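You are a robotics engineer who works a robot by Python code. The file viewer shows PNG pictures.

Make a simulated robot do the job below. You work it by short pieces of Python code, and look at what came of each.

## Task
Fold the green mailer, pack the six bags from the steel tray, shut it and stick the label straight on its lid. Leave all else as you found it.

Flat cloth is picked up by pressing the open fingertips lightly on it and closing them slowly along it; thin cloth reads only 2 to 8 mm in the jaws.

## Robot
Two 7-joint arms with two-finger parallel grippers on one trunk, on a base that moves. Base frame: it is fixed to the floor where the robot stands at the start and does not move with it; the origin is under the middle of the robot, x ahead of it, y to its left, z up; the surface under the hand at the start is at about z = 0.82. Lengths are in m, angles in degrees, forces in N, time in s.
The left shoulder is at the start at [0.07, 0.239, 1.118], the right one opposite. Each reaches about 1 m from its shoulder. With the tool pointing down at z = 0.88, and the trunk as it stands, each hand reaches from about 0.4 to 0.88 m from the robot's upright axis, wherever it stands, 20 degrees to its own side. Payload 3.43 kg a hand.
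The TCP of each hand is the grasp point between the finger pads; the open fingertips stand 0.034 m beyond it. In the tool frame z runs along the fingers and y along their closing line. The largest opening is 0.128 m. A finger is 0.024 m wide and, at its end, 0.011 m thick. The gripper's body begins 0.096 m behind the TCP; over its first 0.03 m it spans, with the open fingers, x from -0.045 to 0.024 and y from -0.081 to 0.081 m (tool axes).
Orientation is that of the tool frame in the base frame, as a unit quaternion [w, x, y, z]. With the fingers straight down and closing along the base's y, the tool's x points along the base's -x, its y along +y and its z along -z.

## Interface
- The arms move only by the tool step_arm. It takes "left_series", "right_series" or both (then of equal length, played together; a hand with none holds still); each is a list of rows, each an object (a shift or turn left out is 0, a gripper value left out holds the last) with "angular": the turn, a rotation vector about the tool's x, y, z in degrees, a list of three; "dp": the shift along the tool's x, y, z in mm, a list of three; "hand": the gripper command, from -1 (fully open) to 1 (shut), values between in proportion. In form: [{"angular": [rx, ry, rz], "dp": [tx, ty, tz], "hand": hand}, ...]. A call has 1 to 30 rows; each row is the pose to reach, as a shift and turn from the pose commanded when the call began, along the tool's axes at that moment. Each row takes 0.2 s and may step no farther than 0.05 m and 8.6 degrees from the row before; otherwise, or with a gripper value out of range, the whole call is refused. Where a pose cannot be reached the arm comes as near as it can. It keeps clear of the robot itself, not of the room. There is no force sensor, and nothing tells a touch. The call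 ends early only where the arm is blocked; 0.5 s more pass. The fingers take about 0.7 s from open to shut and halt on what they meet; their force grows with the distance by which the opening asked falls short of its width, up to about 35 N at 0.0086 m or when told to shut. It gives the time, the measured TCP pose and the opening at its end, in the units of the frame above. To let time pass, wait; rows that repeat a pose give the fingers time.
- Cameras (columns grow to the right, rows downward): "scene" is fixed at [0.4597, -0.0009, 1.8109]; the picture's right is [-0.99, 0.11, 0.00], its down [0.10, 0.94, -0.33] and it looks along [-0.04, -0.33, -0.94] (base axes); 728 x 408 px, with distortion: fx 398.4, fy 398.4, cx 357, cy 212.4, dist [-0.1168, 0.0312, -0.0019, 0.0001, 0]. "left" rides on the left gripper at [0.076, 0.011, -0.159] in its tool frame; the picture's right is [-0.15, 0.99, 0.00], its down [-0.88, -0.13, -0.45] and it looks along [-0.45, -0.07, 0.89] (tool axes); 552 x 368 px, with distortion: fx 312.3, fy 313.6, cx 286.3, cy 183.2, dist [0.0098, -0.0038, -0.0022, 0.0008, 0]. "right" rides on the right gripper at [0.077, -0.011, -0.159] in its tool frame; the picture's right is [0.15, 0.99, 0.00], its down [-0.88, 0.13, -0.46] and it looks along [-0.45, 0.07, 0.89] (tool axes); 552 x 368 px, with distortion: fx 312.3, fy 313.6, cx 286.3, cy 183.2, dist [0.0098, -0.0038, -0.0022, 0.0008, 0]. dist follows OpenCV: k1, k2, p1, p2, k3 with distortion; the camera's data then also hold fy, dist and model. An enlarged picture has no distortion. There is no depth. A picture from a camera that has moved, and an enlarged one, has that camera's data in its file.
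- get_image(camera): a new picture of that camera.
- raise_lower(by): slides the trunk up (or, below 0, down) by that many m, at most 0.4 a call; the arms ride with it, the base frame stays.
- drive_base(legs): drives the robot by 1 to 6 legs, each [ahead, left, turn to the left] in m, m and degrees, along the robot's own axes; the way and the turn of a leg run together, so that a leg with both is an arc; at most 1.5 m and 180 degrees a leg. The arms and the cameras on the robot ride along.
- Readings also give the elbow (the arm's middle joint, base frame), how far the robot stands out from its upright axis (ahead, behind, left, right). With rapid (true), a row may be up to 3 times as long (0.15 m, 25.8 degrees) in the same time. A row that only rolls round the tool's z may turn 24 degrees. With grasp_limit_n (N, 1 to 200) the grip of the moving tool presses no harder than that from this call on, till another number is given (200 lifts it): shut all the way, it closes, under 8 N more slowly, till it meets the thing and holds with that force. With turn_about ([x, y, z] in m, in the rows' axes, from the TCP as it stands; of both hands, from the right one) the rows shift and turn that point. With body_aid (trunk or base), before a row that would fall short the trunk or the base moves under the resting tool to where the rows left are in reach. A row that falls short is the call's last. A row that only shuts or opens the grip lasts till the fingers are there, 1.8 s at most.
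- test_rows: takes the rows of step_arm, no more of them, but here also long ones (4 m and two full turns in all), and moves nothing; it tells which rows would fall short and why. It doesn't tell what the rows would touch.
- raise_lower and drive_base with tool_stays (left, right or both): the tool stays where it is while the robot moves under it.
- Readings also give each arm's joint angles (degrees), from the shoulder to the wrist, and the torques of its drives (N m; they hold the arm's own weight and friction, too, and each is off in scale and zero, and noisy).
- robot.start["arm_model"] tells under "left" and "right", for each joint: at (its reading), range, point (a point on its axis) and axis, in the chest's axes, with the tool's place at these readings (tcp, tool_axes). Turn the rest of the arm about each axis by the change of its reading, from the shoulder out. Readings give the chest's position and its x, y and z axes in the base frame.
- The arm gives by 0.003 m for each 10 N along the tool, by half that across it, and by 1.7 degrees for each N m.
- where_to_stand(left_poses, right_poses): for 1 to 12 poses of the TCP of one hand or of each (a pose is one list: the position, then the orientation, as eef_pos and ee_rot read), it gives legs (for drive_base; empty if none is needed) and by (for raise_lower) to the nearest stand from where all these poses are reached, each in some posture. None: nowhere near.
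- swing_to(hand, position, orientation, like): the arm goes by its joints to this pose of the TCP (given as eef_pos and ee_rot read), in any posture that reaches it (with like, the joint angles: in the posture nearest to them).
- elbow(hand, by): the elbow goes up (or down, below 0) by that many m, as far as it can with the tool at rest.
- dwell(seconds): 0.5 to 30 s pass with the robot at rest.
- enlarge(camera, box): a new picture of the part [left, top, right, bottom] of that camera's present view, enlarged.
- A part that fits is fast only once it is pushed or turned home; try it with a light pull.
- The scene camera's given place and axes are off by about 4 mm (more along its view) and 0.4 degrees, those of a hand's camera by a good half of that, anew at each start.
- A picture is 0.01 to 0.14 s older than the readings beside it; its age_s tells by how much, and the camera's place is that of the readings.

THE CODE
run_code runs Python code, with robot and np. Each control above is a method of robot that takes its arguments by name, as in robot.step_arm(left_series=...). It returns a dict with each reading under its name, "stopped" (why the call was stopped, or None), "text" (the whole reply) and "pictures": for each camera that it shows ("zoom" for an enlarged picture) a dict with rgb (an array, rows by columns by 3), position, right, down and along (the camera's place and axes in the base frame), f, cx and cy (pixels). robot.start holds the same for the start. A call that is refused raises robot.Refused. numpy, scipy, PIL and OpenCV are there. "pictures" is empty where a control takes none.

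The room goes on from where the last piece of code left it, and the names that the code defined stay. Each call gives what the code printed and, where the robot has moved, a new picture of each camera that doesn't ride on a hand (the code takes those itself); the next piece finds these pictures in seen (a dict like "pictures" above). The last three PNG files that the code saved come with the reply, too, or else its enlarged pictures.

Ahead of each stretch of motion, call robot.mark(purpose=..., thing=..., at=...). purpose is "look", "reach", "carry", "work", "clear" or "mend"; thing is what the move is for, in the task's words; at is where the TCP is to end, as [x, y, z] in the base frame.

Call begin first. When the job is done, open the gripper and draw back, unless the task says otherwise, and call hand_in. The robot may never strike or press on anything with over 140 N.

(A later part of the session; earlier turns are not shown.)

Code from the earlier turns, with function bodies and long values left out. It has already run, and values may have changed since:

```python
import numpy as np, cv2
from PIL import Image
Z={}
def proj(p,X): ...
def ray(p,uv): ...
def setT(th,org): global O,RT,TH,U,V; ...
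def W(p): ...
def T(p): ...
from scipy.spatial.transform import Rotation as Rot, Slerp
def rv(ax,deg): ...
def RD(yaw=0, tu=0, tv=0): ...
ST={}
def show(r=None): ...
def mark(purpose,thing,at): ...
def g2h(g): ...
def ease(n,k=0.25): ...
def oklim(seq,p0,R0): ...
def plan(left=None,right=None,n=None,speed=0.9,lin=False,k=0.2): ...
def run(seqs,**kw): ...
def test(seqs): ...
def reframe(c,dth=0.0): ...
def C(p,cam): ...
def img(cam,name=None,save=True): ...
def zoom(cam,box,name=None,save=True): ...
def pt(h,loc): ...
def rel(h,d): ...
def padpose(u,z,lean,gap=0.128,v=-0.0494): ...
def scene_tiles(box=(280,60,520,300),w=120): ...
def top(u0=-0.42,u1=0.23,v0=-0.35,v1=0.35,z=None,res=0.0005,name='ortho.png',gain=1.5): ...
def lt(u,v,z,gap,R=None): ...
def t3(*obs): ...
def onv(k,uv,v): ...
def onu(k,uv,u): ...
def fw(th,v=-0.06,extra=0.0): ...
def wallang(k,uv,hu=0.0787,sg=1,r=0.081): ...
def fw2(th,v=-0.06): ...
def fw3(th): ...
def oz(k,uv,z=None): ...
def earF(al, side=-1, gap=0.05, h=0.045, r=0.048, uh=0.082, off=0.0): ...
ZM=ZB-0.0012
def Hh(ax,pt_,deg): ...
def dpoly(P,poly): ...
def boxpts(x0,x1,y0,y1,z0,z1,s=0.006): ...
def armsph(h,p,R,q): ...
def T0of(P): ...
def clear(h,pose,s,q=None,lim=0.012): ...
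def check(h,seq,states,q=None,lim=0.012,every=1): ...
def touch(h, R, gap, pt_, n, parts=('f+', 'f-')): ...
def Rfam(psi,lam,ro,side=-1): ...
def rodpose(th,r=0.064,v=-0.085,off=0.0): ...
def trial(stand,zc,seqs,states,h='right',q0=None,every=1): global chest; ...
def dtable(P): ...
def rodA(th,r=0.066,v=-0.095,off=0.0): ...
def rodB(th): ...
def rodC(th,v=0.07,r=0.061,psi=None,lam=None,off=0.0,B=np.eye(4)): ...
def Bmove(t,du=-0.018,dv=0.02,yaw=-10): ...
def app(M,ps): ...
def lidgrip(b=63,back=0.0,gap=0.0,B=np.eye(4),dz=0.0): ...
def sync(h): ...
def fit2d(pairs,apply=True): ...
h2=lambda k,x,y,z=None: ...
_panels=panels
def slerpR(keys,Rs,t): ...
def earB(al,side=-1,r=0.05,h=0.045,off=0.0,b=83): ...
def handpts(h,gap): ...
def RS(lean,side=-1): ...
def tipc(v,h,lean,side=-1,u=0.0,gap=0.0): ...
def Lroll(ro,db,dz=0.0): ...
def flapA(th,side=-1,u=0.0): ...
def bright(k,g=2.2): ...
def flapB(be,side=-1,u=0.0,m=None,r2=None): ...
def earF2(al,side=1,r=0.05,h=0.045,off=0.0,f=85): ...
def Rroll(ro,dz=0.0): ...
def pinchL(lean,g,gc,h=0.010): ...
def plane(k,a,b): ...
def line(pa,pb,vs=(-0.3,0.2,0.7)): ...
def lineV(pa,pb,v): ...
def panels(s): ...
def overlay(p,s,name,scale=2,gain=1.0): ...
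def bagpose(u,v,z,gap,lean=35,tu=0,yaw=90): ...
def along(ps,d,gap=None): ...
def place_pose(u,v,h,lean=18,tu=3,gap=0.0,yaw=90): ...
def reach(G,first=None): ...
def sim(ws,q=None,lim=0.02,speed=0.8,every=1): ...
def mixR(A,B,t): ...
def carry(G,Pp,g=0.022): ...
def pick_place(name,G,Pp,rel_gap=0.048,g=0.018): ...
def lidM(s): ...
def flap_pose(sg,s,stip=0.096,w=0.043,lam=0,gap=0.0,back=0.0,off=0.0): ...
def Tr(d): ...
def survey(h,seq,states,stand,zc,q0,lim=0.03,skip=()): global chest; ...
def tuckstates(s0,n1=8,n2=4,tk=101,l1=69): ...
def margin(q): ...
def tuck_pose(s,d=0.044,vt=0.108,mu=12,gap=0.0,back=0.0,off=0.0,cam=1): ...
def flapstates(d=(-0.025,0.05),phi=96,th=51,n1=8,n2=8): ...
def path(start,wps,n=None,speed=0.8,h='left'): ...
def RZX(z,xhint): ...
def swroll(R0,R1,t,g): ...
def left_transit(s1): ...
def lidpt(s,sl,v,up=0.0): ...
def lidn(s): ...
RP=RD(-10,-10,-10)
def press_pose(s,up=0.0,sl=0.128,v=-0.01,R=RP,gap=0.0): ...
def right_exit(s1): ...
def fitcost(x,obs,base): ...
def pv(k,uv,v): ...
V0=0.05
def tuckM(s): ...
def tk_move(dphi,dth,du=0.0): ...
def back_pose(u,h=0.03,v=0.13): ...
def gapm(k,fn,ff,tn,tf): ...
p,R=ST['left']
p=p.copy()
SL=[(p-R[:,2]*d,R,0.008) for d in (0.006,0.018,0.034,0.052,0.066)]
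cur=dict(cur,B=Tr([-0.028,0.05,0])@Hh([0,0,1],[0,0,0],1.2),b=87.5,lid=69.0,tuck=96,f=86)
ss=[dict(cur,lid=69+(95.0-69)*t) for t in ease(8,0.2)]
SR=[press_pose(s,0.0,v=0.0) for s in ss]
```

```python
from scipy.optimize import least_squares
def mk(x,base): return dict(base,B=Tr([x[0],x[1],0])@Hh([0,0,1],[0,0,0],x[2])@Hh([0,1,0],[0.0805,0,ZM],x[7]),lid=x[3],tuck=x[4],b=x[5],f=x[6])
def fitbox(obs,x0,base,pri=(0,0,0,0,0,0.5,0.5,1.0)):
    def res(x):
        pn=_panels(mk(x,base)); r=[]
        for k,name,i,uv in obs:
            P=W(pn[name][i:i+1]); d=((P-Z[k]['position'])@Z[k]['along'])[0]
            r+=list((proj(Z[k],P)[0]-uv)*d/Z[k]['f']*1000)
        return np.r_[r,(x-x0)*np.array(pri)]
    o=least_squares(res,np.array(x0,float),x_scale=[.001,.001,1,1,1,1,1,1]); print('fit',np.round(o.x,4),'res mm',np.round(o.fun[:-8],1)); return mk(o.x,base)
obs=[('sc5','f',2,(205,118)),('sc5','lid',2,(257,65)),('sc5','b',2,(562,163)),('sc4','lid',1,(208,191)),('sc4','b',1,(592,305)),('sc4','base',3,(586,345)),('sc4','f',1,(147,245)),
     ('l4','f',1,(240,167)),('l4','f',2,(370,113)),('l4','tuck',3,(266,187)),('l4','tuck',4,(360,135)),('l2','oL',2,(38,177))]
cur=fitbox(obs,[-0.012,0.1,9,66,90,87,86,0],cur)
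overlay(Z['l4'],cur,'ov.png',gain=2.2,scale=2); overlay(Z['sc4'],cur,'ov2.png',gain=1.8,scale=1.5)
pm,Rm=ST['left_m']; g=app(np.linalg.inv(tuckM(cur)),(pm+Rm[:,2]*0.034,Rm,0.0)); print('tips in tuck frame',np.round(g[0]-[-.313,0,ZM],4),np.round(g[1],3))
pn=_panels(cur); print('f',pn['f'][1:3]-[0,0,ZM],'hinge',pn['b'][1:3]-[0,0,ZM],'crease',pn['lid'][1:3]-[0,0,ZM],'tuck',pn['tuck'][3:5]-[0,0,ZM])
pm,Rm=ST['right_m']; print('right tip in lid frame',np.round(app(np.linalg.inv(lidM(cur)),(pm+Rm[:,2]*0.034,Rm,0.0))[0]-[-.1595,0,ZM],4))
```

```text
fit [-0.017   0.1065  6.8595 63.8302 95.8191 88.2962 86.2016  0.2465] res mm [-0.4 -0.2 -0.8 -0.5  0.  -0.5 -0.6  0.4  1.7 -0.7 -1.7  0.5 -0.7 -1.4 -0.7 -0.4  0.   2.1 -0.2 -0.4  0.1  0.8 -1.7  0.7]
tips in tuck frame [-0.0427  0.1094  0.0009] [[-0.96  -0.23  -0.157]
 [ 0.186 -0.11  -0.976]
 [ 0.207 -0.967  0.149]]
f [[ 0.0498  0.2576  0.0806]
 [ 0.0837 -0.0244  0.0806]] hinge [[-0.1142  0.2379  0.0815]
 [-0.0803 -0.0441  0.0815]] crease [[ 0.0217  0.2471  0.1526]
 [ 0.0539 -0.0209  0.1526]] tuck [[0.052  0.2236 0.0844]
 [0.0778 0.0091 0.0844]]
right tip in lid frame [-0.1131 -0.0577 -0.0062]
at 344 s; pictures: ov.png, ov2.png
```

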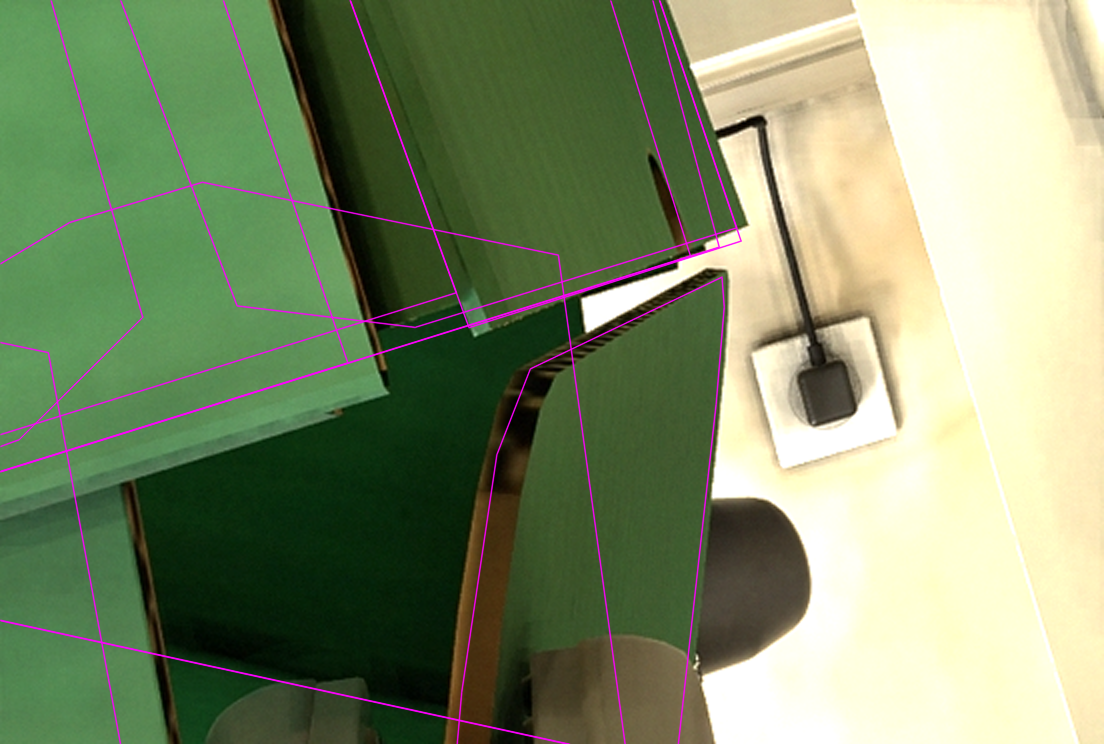

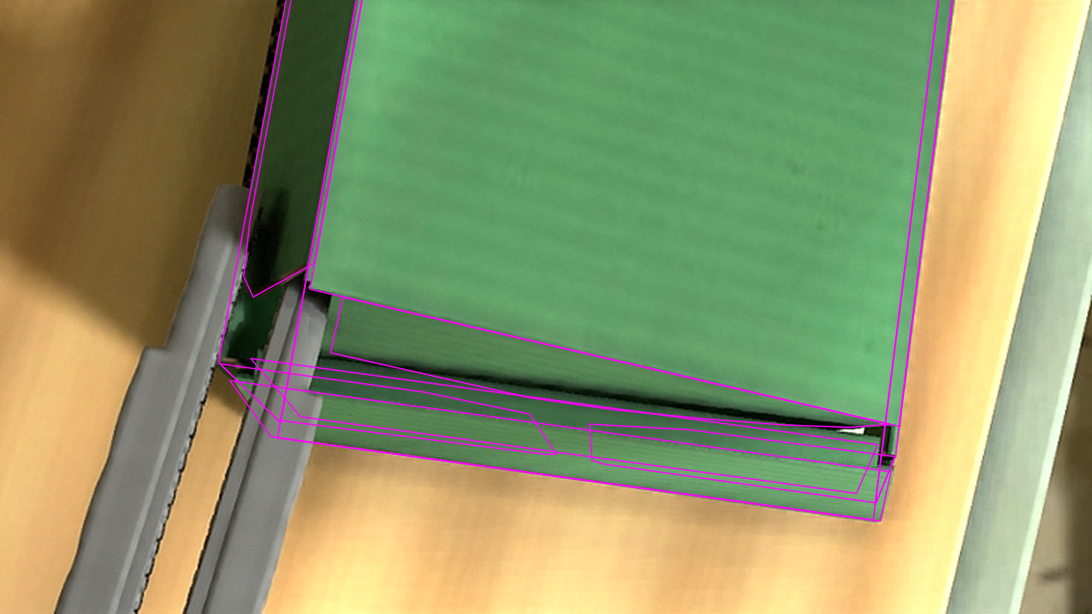

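```python
cur['B']=Tr([-0.017,0.1065,0])@Hh([0,0,1],[0,0,0],6.86); BB=cur['B'].copy()
tgt=dict(cur,lid=61.7,tuck=97.0)
# hand square on the tuck, tips where they are now; the hand leads the tuck by 2.5 deg under load
pm,Rm=ST['left_m']; off=ST['left'][0]-pm
m=np.radians(9.5); z=np.array([-np.sin(m),-np.cos(m),0]); x=-np.array([np.cos(m),-np.sin(m),0]); Rg=rv([0,1,0],2.5)@np.c_[x,np.cross(z,x),z]
GL=(np.array([-0.313-0.0427,0.1094,ZM])-Rg[:,2]*0.034,Rg,0.0)
pL=app(tuckM(tgt),GL); print('left move',np.round(pL[0]-ST['left'][0],4),np.round(np.degrees(Rot.from_matrix(pL[1]@ST['left'][1].T).as_rotvec()),1))
RB=BB[:3,:3]@RD(-8,-14,-8); ub=BB[:3,0]
def back_pose(du,h=0.03,v=0.075): return (touch('right',RB,0.0,(BB@[-0.0787-0.00135-h*np.tan(np.radians(1.7))+du,v,ZM+h,1])[:3],-ub),RB,0.0)
pb=back_pose(-0.004); p0=ST['right'][0]
RW=[(p0+[-0.012,0.004,0.02],RP,0.0),(np.array([-0.085,0.11,1.02]),mixR(RP,RB,0.5),0.0),(pb[0]+[-0.016,-0.008,0.055],RB,0.0),pb]
S=plan(right=RW,speed=0.8); n=len(S['right']); p,R=ST['left']
fr=[0]*(n-4)+[0.2,0.5,0.8,1.0]; gp=[0.008]*(n-2)+[0.0045,0.0]
S['left']=[(p+(pL[0]-p)*t,mixR(R,pL[1],t),g) for t,g in zip(fr,gp)]
S['left']+=[pL]*2; S['right']+=[back_pose(-0.001),back_pose(0.002)]
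check('right',S['right'],cur,lim=0.012); check('left',S['left'][-1:],tgt,lim=0.02); test(S)
```

```text
left move [-0.0066 -0.003   0.0025] [ -1.7 -12.8   6.2]
r 0 [-0.007  0.048  1.023] [  93   22 -118  121 -116   58  -62] 
r 1 [-0.031  0.063  1.024] [  92   20 -118  124 -119   61  -58] 
r 2 [-0.06   0.088  1.023] [  91   16 -117  126 -122   64  -52] 
r 3 [-0.087  0.111  1.02 ] [  89   11 -117  128 -124   67  -48] 
r 4 [-0.114  0.13   1.005] [  87    7 -118  128 -127   70  -44] 
r 5 [-0.138  0.146  0.978] [  83    3 -120  127 -131   73  -41] 
r 6 [-0.147  0.157  0.948] [  80    0 -122  124 -135   73  -41] 
r 7 [-0.14   0.162  0.916] [  77    0 -124  120 -137   70  -43] 
r 8 [-0.131  0.164  0.897] [  76    0 -125  117 -138   68  -44] f+/b:5 f-/b:7
r 9 [-0.128  0.164  0.897] [  76    0 -125  116 -138   68  -44] f+/b:2 f+/lid:9 f-/b:4 f-/lid:12
r 10 [-0.125  0.164  0.897] [  76    0 -125  116 -138   68  -45] f+/b:0 f+/lid:7 f-/b:1 f-/lid:9
l 0 [0.032 0.256 0.958] [  63   51 -116   87   24   46    8] f+/tuck:0 f+/dL:14 f-/tuck:0 f-/dL:2
11 rows: every row is in reach
at 344 s; pictures: scene
```

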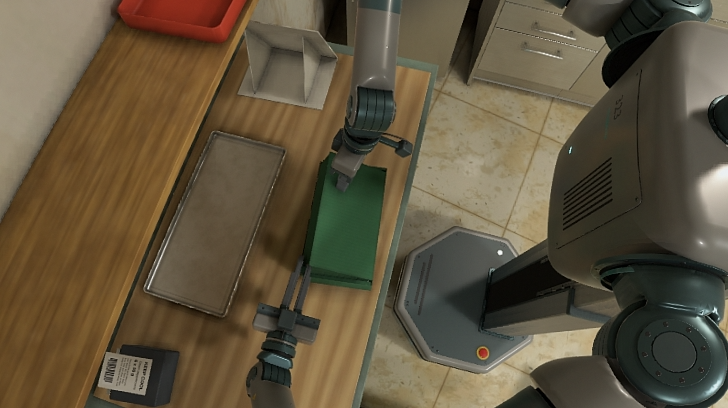

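```python
mark('mend','tuck flap that slipped out of the mailer',pL[0])
r=run(S); show()
zoom('left',[245,75,315,125],'l4'); bright('l4',2.2)
zoom('scene',[285,235,385,300],'sc4'); bright('sc4',2.0)
zoom('scene',[300,140,400,215],'sc5',save=False)
img('left','l2'); bright('l2',1.8)
```

```text
left T [0.0313 0.2569 0.9586] err mm [-0.7  0.6  0.9] rot err [-0.3 -0.2  0.2] gap 0.0041 q [62.1, 51.9, -115.3, 87.5, 24.0, 45.6, 8.0] tau [14.99, 10.0, 5.95, 1.14, 0.1, 0.83, 0.39] elb [-0.18  0.63  1.25]
right T [-0.13    0.1657  0.8963] err mm [-5.3  1.2 -0.6] rot err [-0.3  0.3  0.2] gap 0.0 q [75.8, -0.4, -124.7, 116.5, -137.4, 68.6, -44.5] tau [24.41, 0.47, 4.11, 1.25, -1.41, 0.45, -0.23] elb [-0.03 -0.14  1.27]
t 346.4 stopped None base [-0.0134, -0.1519, -21.1] chest [-0.499  0.082  1.392]
at 347 s; pictures: scene, l4.png, sc4.png, l2.png
```

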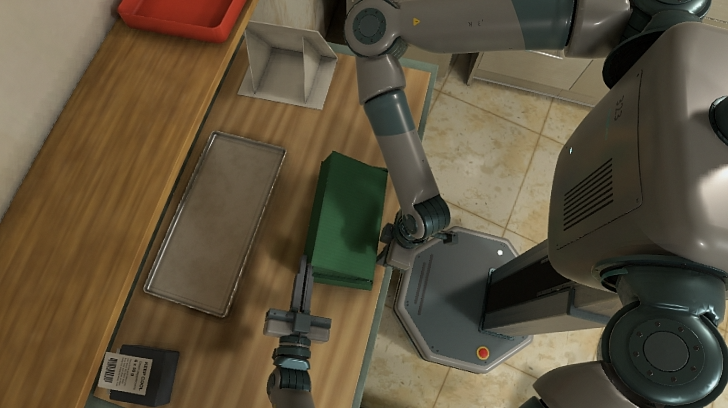

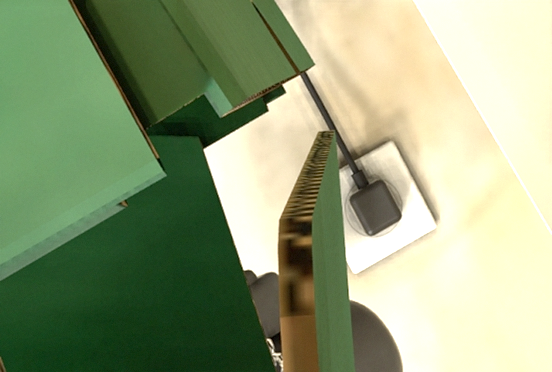

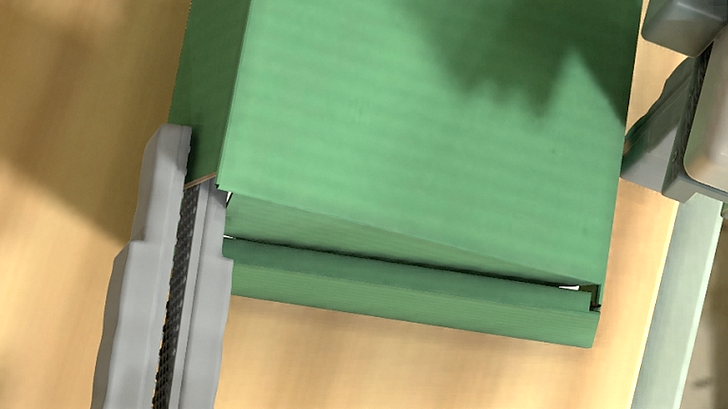

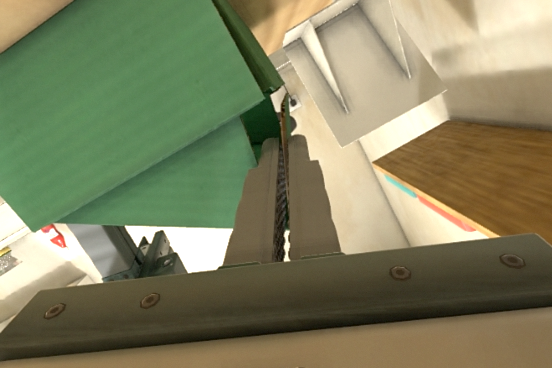

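```python
obs=[('sc4','lid',1,(219,189)),('sc4','b',1,(598,306)),('sc4','base',3,(589,345)),
     ('l4','f',1,(226,115)),('l4','f',2,(311,66)),('l4','tuck',3,(298,220)),('l4','tuck',4,(326,131)),('l2','oL',2,(30,229))]
bright('sc5',2.0)
c2=fitbox(obs,[-0.017,0.1065,6.9,62,95,88,86.2,0],cur)
Bi=np.linalg.inv(c2['B']); pn=_panels(c2)
for k,i in (('f',1),('b',1),('lid',1),('tuck',3)): print(k,np.round((Bi@np.r_[pn[k][i],1])[:3]-[0,0,ZM],4))
def pvb(k,uv,v,B):
    p=Z[k]; Bi=np.linalg.inv(B); o=(Bi@np.r_[T(p['position']),1])[:3]; d=Bi[:3,:3]@((ray(p,np.array([uv],float))[0])@RT); X=o+d*(v-o[1])/d[1]; return np.round([X[0],X[2]-ZM],4)
print('rim',pvb('l4',(226,115),0.141,c2['B']),pvb('l4',(311,66),-0.141,c2['B']),'tip',pvb('l4',(298,220),0.108,c2['B']),pvb('l4',(326,131),-0.108,c2['B']))
pm,Rm=ST['left_m']; g=app(np.linalg.inv(tuckM(c2)),(pm+Rm[:,2]*0.034,Rm,0.0)); print('tips in tuck frame',np.round(g[0]-[-.313,0,ZM],4),np.round(g[1],3))
print(g2h(0.0),g2h(0.0045))
zoom('left',[225,120,335,270],'l3'); bright('l3',2.4)
```

```text
fit [-0.0199  0.1054  6.5044 60.5379 95.7242 89.6134 85.1959 -0.3543] res mm [-0.1 -0.3  0.6 -0.9 -0.8  0.7  0.2  0.   0.7  1.5 -0.6 -0.2  0.6  0.2 -0.1  0.6]
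f [0.0855 0.142  0.0805]
b [-0.0792  0.142   0.0808]
lid [0.0539 0.135  0.1572]
tuck [0.0839 0.108  0.0901]
rim [0.0852 0.0804] [0.0856 0.0789] tip [0.0844 0.0906] [0.0835 0.0897]
tips in tuck frame [-0.0415  0.1112 -0.0003] [[-0.984 -0.066 -0.163]
 [ 0.162  0.011 -0.987]
 [ 0.067 -0.998  0.   ]]
1.0 0.9296875
at 347 s; pictures: sc5.png, l3.png
```

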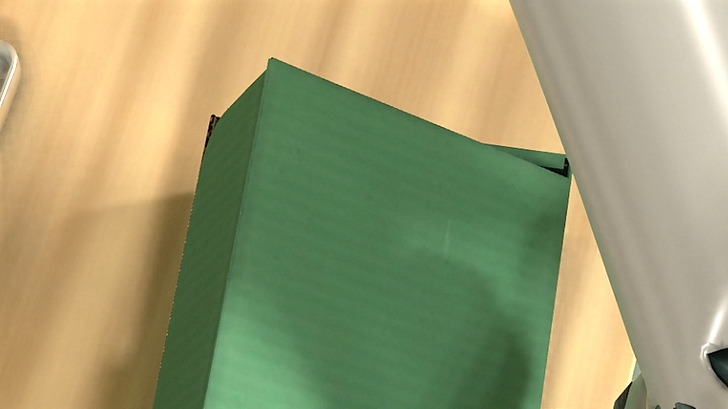

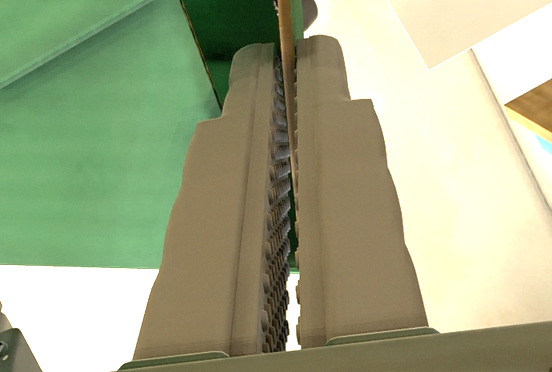

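```python
cur=c2; vb=cur['B'][:3,1]; ub=cur['B'][:3,0]*[1,1,0]
pn=_panels(cur); CR=pn['lid'][1]; P0=(ST['left'][0].copy(),ST['left'][1].copy(),0.0); p0=ST['right'][0].copy()
tt=(0.35,0.75,1.0)
r=run({'left':[app(Hh(vb,CR,3.0*t),P0) for t in tt],'right':[(p0+ub*0.005*t,RB,0.0) for t in tt]}); show()
zoom('left',[245,75,315,125],'l4'); bright('l4',2.2)
zoom('scene',[285,235,385,300],'sc4'); bright('sc4',2.0)
img('left','l2'); bright('l2',1.8)
```

```text
left T [0.0308 0.2576 0.9568] err mm [ 0.6  1.4 -0.1] rot err [ 0.2 -0.9  0.4] gap 0.0017 q [62.6, 52.0, -116.0, 87.8, 24.2, 45.1, 10.1] tau [12.33, 7.59, 4.86, 2.56, -0.31, 2.51, 0.63] elb [-0.18  0.64  1.25]
right T [-0.1244  0.164   0.8975] err mm [-4.7 -1.1  0.6] rot err [-0.2  0.6  0.4] gap 0.0 q [76.1, 0.0, -124.7, 116.0, -136.8, 67.7, -45.4] tau [26.14, 0.97, 4.99, 0.51, -2.11, 0.92, -0.21] elb [-0.02 -0.14  1.27]
t 347.8 stopped None base [-0.0133, -0.1518, -21.1] chest [-0.499  0.082  1.392]
at 349 s; pictures: scene, l4.png, sc4.png, l2.png
```

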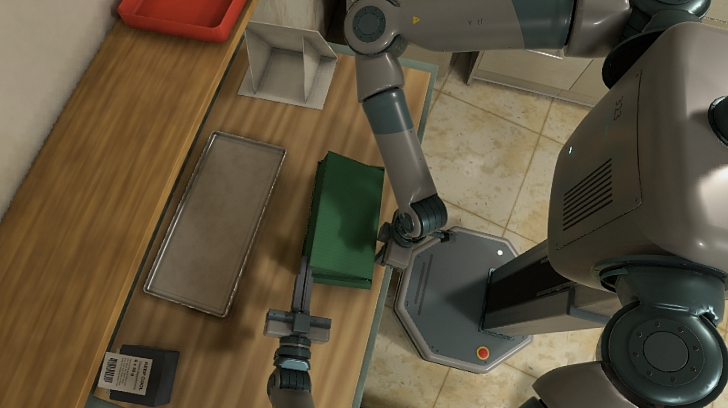

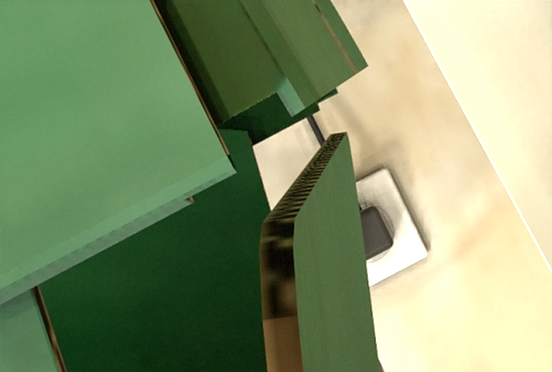

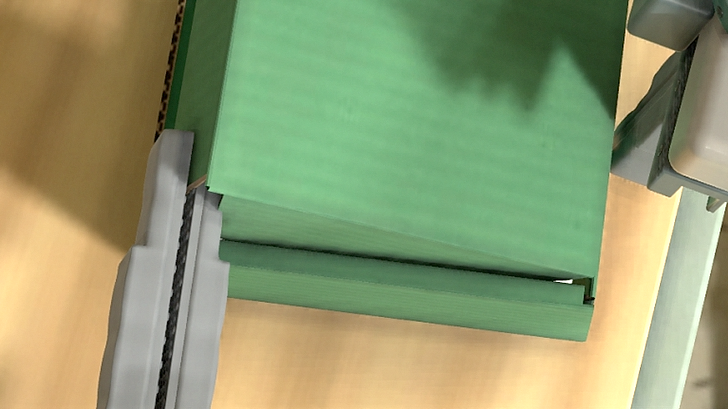

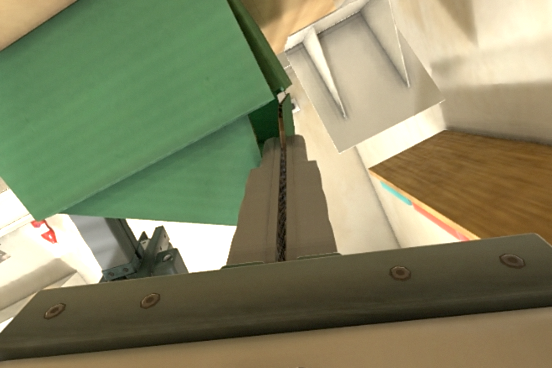

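```python
obs=[('sc4','lid',1,(210,189)),('sc4','b',1,(591,299)),('sc4','base',3,(585,339)),
     ('l4','f',1,(298,111)),('l4','f',2,(365,66)),('l4','tuck',3,(278,223)),('l4','tuck',4,(339,133)),('l2','oL',2,(37,218))]
c2=fitbox(obs,[-0.014,0.1065,7.5,62,99,88,86.2,0],cur)
Bi=np.linalg.inv(c2['B']); pn=_panels(c2)
for k,i in (('f',1),('b',1),('lid',1),('tuck',3)): print(k,np.round((Bi@np.r_[pn[k][i],1])[:3]-[0,0,ZM],4))
print('rim',pvb('l4',(298,111),0.141,c2['B']),pvb('l4',(365,66),-0.141,c2['B']),'tip',pvb('l4',(278,223),0.108,c2['B']),pvb('l4',(339,133),-0.108,c2['B']))
pm,Rm=ST['left_m']; g=app(np.linalg.inv(tuckM(c2)),(pm+Rm[:,2]*0.034,Rm,0.0)); print('tips in tuck frame',np.round(g[0]-[-.313,0,ZM],4),np.round(g[1],3))
hg=pn['b'][1]; vb=c2['B'][:3,1]
for a in (7,8,9,10,11):
    s=dict(c2,lid=c2['lid']+a); ps=app(Hh(vb,hg,a),(pm,Rm,0.002)); print(a,np.round(_panels(s)['tuck'][3][2]-ZM,4),[x for x in clear('left',ps,s,None,0.012)[1] if 'tuck' not in x and 'dL' not in x])
```

```text
fit [ -0.0141   0.1053   7.7749  61.0847 100.5198  89.3497  84.9977  -0.1522] res mm [-0.5 -0.2  0.8 -1.4 -1.5  0.1  0.4  0.4  0.8  1.8 -0.5 -0.2  0.5  0.3 -0.9  1.3]
f [0.0857 0.142  0.0805]
b [-0.0796  0.142   0.0808]
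lid [0.0539 0.135  0.1565]
tuck [0.0779 0.108  0.0871]
rim [0.0855 0.08  ] [0.0858 0.0786] tip [0.0782 0.0874] [0.0776 0.0866]
tips in tuck frame [-0.0414  0.1112  0.0006] [[-0.986 -0.014 -0.164]
 [ 0.164 -0.01  -0.986]
 [ 0.012 -1.     0.012]]
7 0.0678 ['f+/f:9', 'f+/efL:12', 'f+/oL:11', 'f+/iL:11', 'f-/efL:8', 'f-/oL:7', 'f-/iL:7']
8 0.0651 ['f+/f:7', 'f+/efL:9', 'f+/oL:8', 'f+/iL:8', 'f-/efL:6', 'f-/oL:5', 'f-/iL:5']
9 0.0623 ['f+/f:4', 'f+/efL:7', 'f+/oL:6', 'f+/iL:6', 'f-/efL:4', 'f-/oL:3', 'f-/iL:4']
10 0.0596 ['f+/f:2', 'f+/efL:4', 'f+/oL:4', 'f+/iL:4', 'f-/efL:2', 'f-/oL:3', 'f-/iL:2']
11 0.0569 ['f+/f:2', 'f+/efL:2', 'f+/oL:3', 'f+/iL:2', 'f-/efL:1', 'f-/oL:3', 'f-/iL:1']
at 349 s; pictures: none, as the robot has not moved
```

```python
cur=c2; P0=(ST['left'][0].copy(),ST['left'][1].copy(),0.0)
SL=[app(Hh(vb,hg,8.2*t),P0) for t in ease(5,0.25)]
mark('work','tuck flap of the mailer lid',SL[-1][0])
r=run({'left':SL}); show()
zoom('left',[235,85,335,165],'l4'); bright('l4',2.2)
zoom('scene',[285,140,400,300],'sc4'); bright('sc4',2.0)
img('left','l2',save=False)
cur=dict(cur,lid=cur['lid']+7.8); overlay(Z['l2'],cur,'ov.png',gain=1.6,scale=2)
```

```text
left T [0.0365 0.2574 0.9338] err mm [ 1.7  0.6 -2.1] rot err [ 0.4 -0.9  0.5] gap 0.0018 q [62.3, 49.1, -118.2, 82.7, 25.0, 48.6, 17.7] tau [14.82, 7.57, 5.08, 3.55, -0.13, 2.03, 0.74] elb [-0.17  0.63  1.24]
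right T [-0.1243  0.1644  0.897 ] err mm [-4.5 -0.7  0.1] rot err [-0.2  0.5  0.3] gap 0.0 q [76.0, 0.0, -124.7, 115.9, -136.9, 67.8, -45.4] tau [25.65, 0.42, 4.97, 1.57, -1.95, 0.62, -0.2] elb [-0.02 -0.14  1.27]
t 350.2 stopped None base [-0.0133, -0.1518, -21.1] chest [-0.497  0.081  1.393]
at 350 s; pictures: scene, l4.png, sc4.png, ov.png
```

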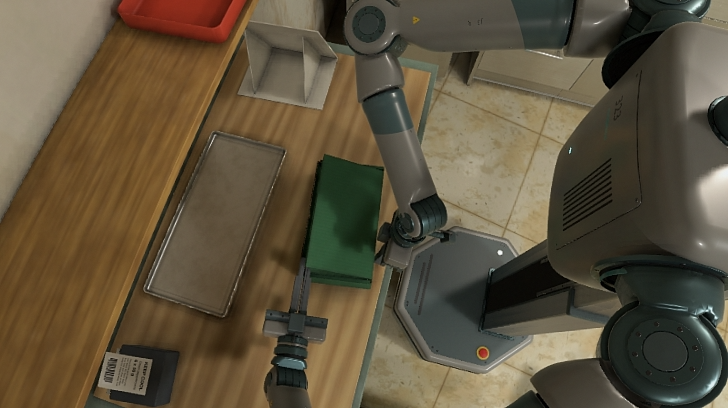

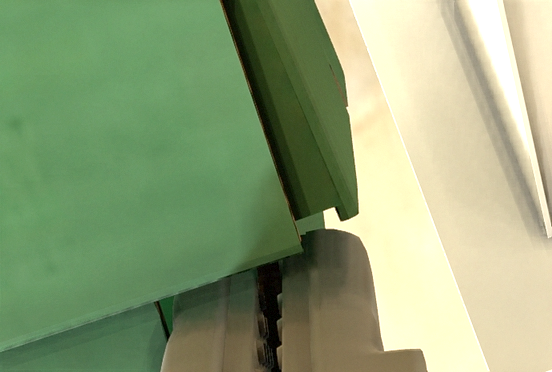

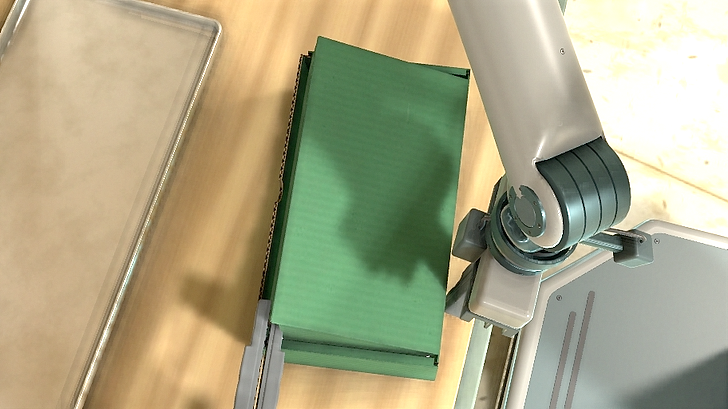

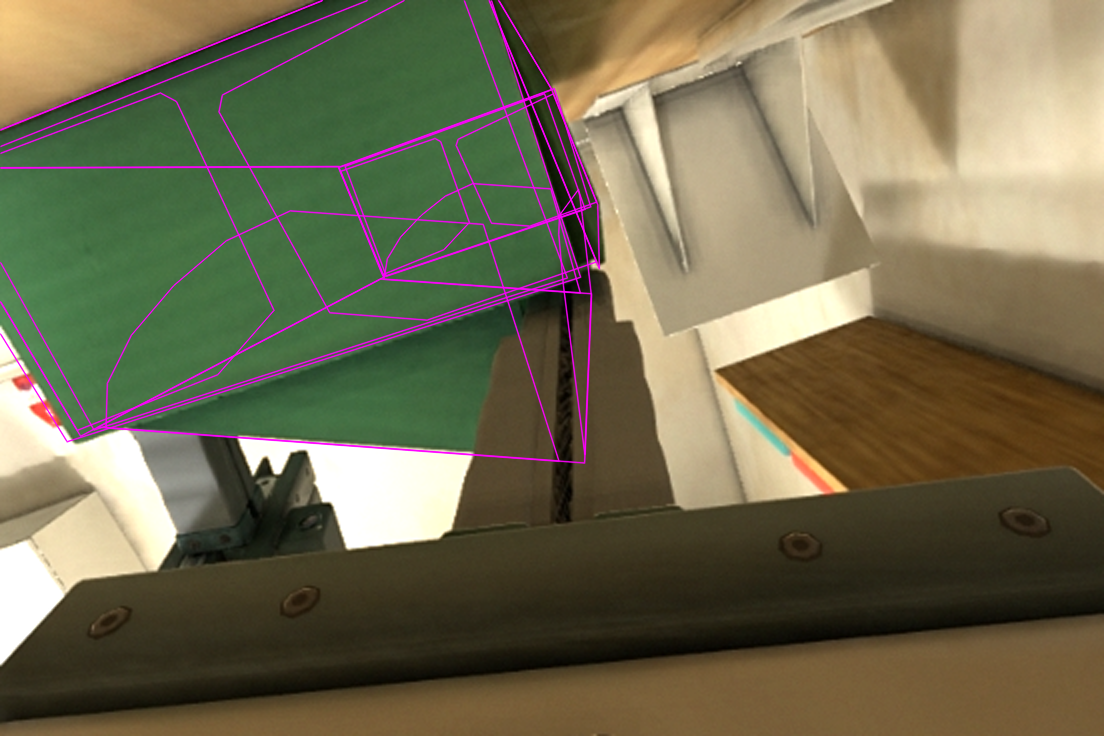

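```python
cur=dict(cur,lid=cur['lid']+0.3); pn=_panels(cur); CR=pn['lid'][1]
RP=BB[:3,:3]@RD(-10,-10,-10)
def press_pose(s,up=0.0,sl=0.128,v=0.0,gap=0.0): return (touch('right',RP,gap,lidpt(s,sl,v,up),lidn(s)),RP,gap)
p0=ST['right'][0].copy(); pp=press_pose(cur,0.0005)
RW=[(p0-ub*0.017+[0,0,0.008],RB,0.0),(p0-ub*0.022+[0,-0.015,0.07],RB,0.0),(np.array([-0.075,0.125,1.012]),mixR(RB,RP,0.5),0.0),(pp[0]+[-0.012,0.003,0.022],RP,0.0),(pp[0]+[-0.001,0,0.004],RP,0.0)]
S=plan(right=RW,speed=0.75); S['right']+=[pp]; n=len(S['right'])
P0=(ST['left'][0].copy(),ST['left'][1].copy(),0.0)
S['left']=[app(Tr(ub*0.001*min(1,(i+1)/2))@Hh(vb,CR,-4.5*min(1,(i+1)/2)),P0) for i in range(n)]
check('right',S['right'],cur,lim=0.012)
mark('reach','mailer lid',pp[0])
r=run(S); show()
zoom('left',[235,85,335,165],'l4'); bright('l4',2.2)
zoom('scene',[285,235,385,300],'sc4'); bright('sc4',2.0)
img('left','l2',save=False); overlay(Z['l2'],cur,'ov.png',gain=1.6,scale=2)
```

```text
r 0 [-0.136  0.163  0.904] [  76    0 -125  118 -138   70  -43] 
r 1 [-0.141  0.156  0.935] [  79    1 -123  123 -136   72  -42] 
r 2 [-0.142  0.147  0.968] [  82    2 -121  127 -133   73  -41] 
r 3 [-0.123  0.138  0.991] [  85    5 -119  128 -129   71  -44] 
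r 4 [-0.089  0.129  1.008] [  89    9 -118  126 -124   66  -50] 
r 5 [-0.056  0.12   1.016] [  91   11 -117  122 -120   62  -57] 
r 6 [-0.02   0.113  1.02 ] [  92   14 -117  118 -115   58  -64] 
r 7 [0.008 0.106 1.021] [  93   15 -118  113 -111   55  -70] 
r 8 [0.016 0.104 1.004] [  91   15 -119  111 -112   54  -72] f+/lid:7 f-/lid:6
r 9 [0.017 0.104 1.   ] [  91   15 -119  111 -112   54  -72] f+/lid:3 f-/lid:2
left T [0.0387 0.2563 0.9354] err mm [ 0.2 -0.9 -1.1] rot err [ 0.1 -0.3 -0.2] gap 0.0017 q [61.5, 49.0, -116.9, 82.2, 24.0, 48.8, 14.7] tau [16.25, 9.93, 6.37, -0.43, 0.59, 1.12, 0.33] elb [-0.17  0.62  1.24]
right T [0.0169 0.1057 1.0014] err mm [-0.6  1.9  1.3] rot err [ 0.1 -0.1 -0. ] gap 0.0 q [90.8, 14.5, -117.9, 111.1, -113.0, 55.0, -70.9] tau [24.82, 1.94, 3.37, 1.17, -0.58, -0.13, -0.19] elb [-0.01 -0.24  1.38]
t 352.7 stopped None base [-0.0133, -0.1518, -21.1] chest [-0.497  0.081  1.394]
at 353 s; pictures: scene, l4.png, sc4.png, ov.png
```

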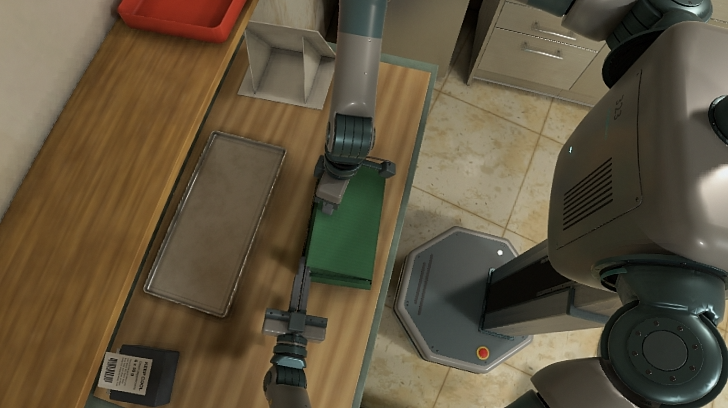

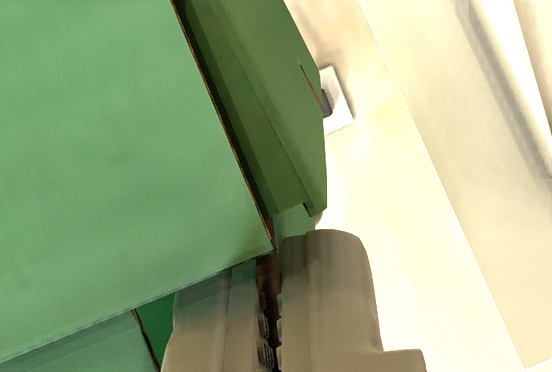

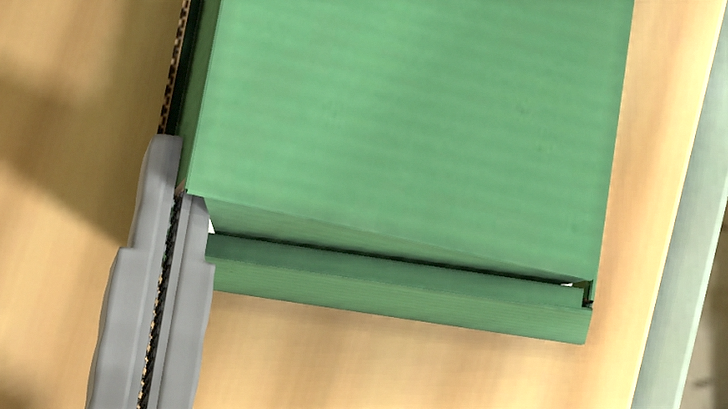

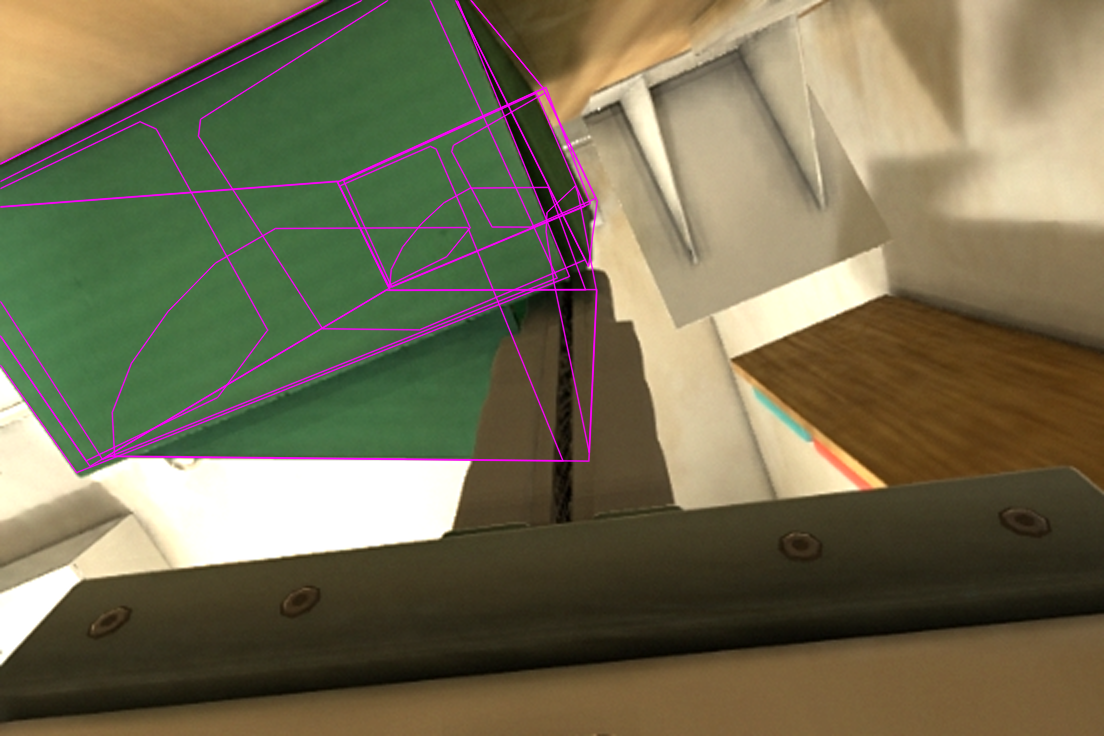

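```python
p,R=ST['left']; p=p.copy()
mark('clear','tuck flap of the mailer lid',p+vb*0.05)
SL=[(p+R[:,1]*d,R,g) for d,g in ((0.0026,0.0),(0.0052,0.008),(0.0078,0.014),(0.0078,0.020),(0.0078,0.020))]
r=run({'left':SL}); show()
zoom('left',[235,95,345,185],'l4'); bright('l4',2.4)
zoom('scene',[290,245,335,285],'sc4'); bright('sc4',2.0)
img('left','l2',save=False); overlay(Z['l2'],cur,'ov.png',gain=1.6,scale=2)
```

```text
left T [0.0464 0.2584 0.937 ] err mm [ 0.4  0.2 -1.3] rot err [ 0.1 -0.1  0.3] gap 0.02 q [61.9, 48.7, -116.8, 81.4, 24.0, 49.0, 15.6] tau [17.7, 10.58, 7.52, -1.36, 0.62, 0.84, 0.34] elb [-0.17  0.62  1.24]
right T [0.0178 0.1047 1.0006] err mm [0.3 0.8 0.5] rot err [ 0.1 -0.2 -0. ] gap 0.0 q [90.7, 14.5, -117.9, 111.1, -113.2, 55.0, -70.7] tau [25.36, 0.87, 3.48, 2.06, -0.16, -0.11, -0.18] elb [-0.01 -0.24  1.38]
t 354.3 stopped None base [-0.0133, -0.1518, -21.1] chest [-0.497  0.081  1.394]
at 355 s; pictures: scene, l4.png, sc4.png, ov.png
```

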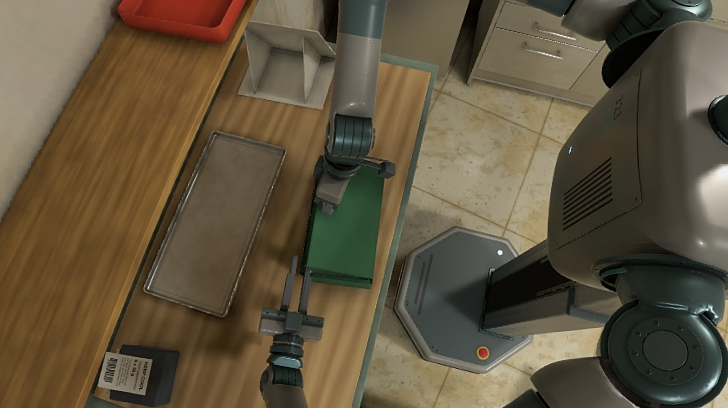

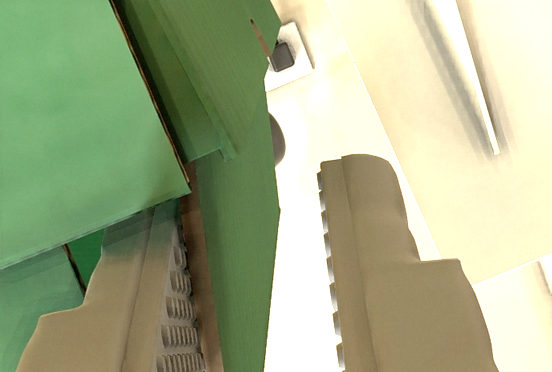

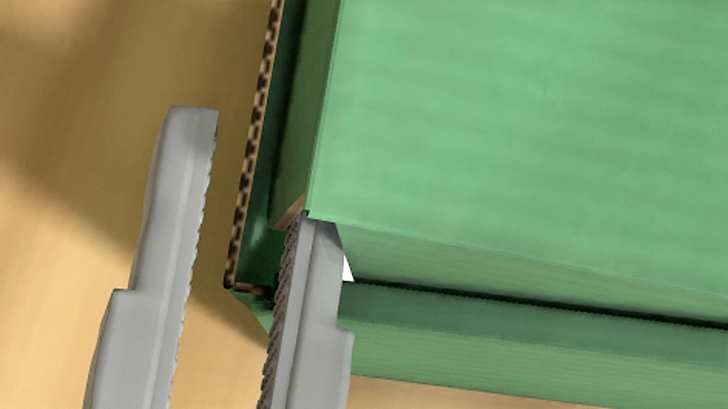

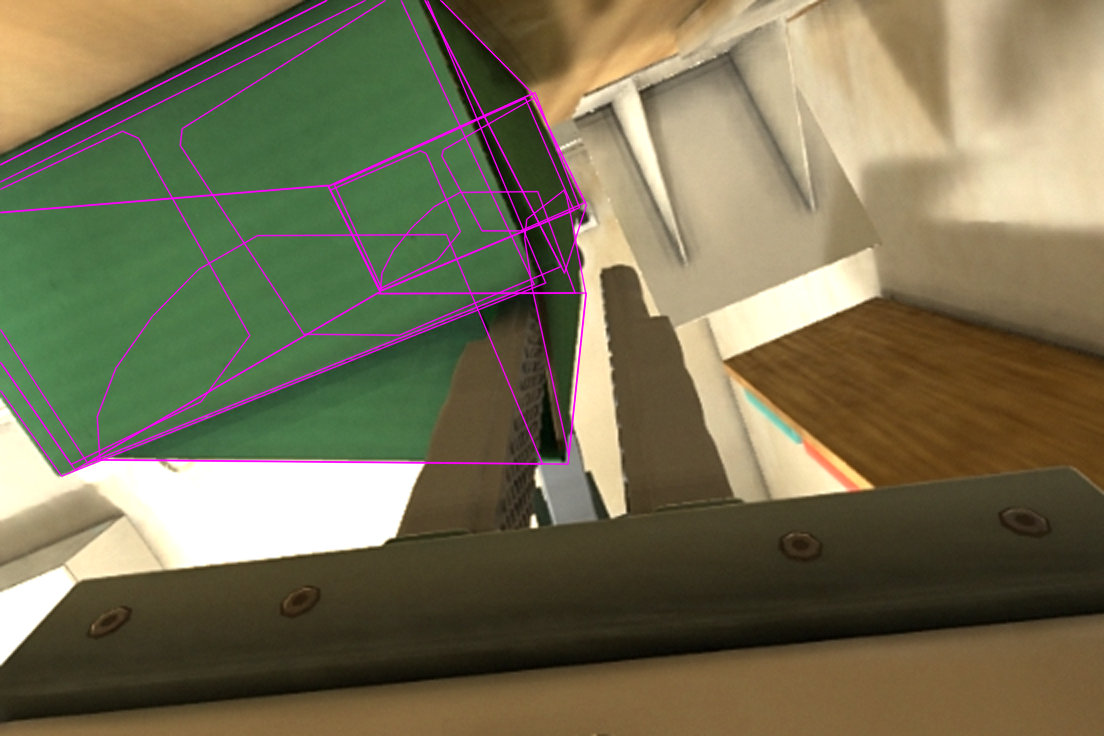

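```python
p,R=ST['left']; p=p.copy(); dw=-R[:,2]+np.array([0,0,-0.04]); 
zoom('scene',[285,235,385,300],'sc3',save=False)
r=run({'left':[(p+dw*d-R[:,1]*0.0004,R,0.020) for d in (0.003,0.008,0.013)]}); show()
zoom('scene',[285,235,385,300],'sc4',save=False)
Image.fromarray(np.clip(np.vstack([Z['sc3']['rgb'],Z['sc4']['rgb']])*1.7,0,255).astype(np.uint8)).save('cmp.png')
zoom('left',[235,95,345,185],'l4'); bright('l4',2.4)
```

```text
left T [0.0434 0.2686 0.9394] err mm [-0.2 -2.2 -0.4] rot err [ 0.1 -0.1  0.2] gap 0.0199 q [62.0, 49.9, -116.9, 81.6, 23.4, 49.8, 15.8] tau [17.13, 11.8, 6.22, -1.55, 0.4, 1.14, 0.31] elb [-0.17  0.62  1.24]
right T [0.0164 0.1057 1.0006] err mm [-1.1  1.9  0.5] rot err [ 0.1 -0.2 -0. ] gap 0.0 q [90.7, 14.4, -117.9, 111.1, -113.2, 55.0, -70.7] tau [24.8, 2.41, 2.68, 0.7, -0.21, 0.21, -0.25] elb [-0.01 -0.24  1.38]
t 355.7 stopped None base [-0.0133, -0.1518, -21.1] chest [-0.497  0.081  1.394]
at 356 s; pictures: scene, cmp.png, l4.png
```

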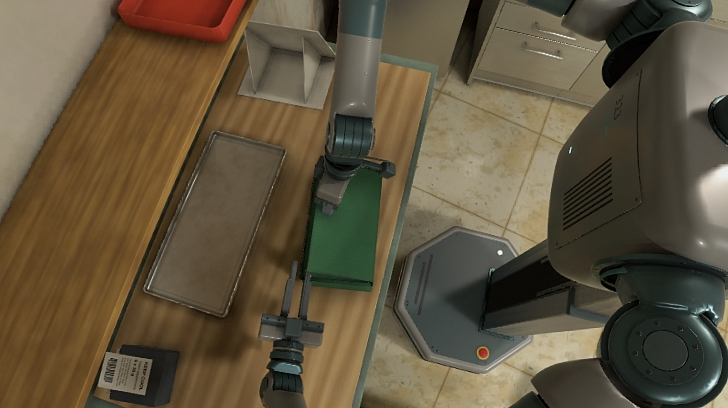

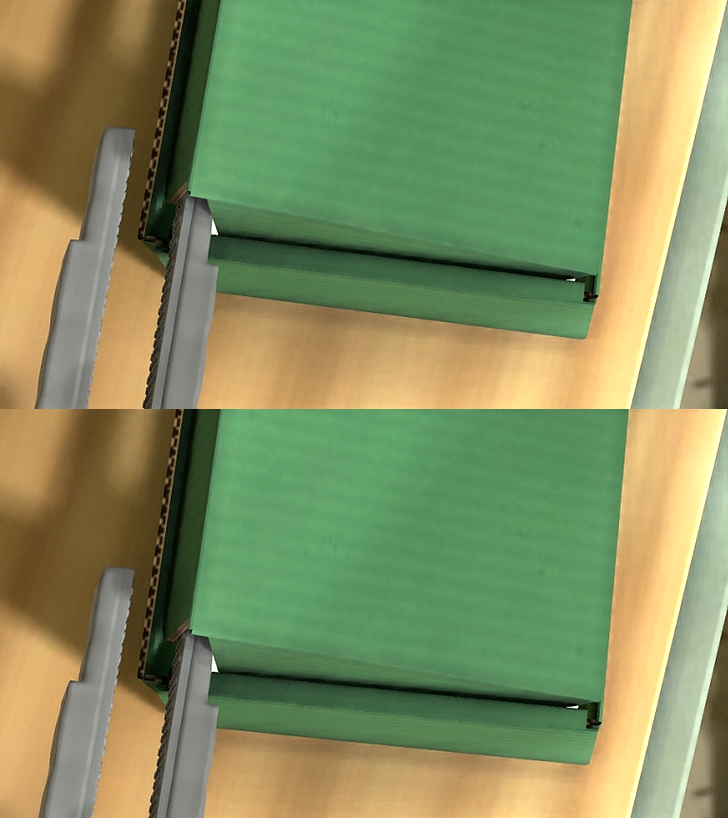

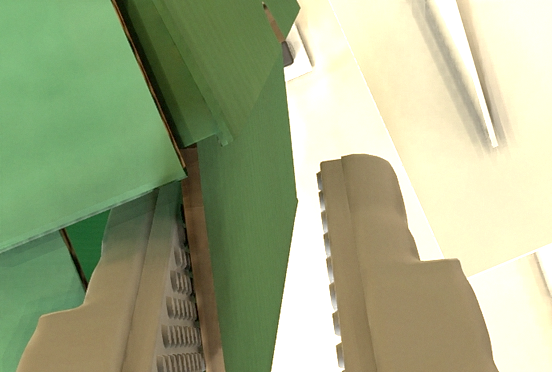

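```python
zoom('scene',[300,140,400,215],'sc5'); bright('sc5',2.0)
img('left','l2'); bright('l2',1.8); bright('sc4',2.0)
```

```text
at 356 s; pictures: sc5.png, l2.png, sc4.png
```

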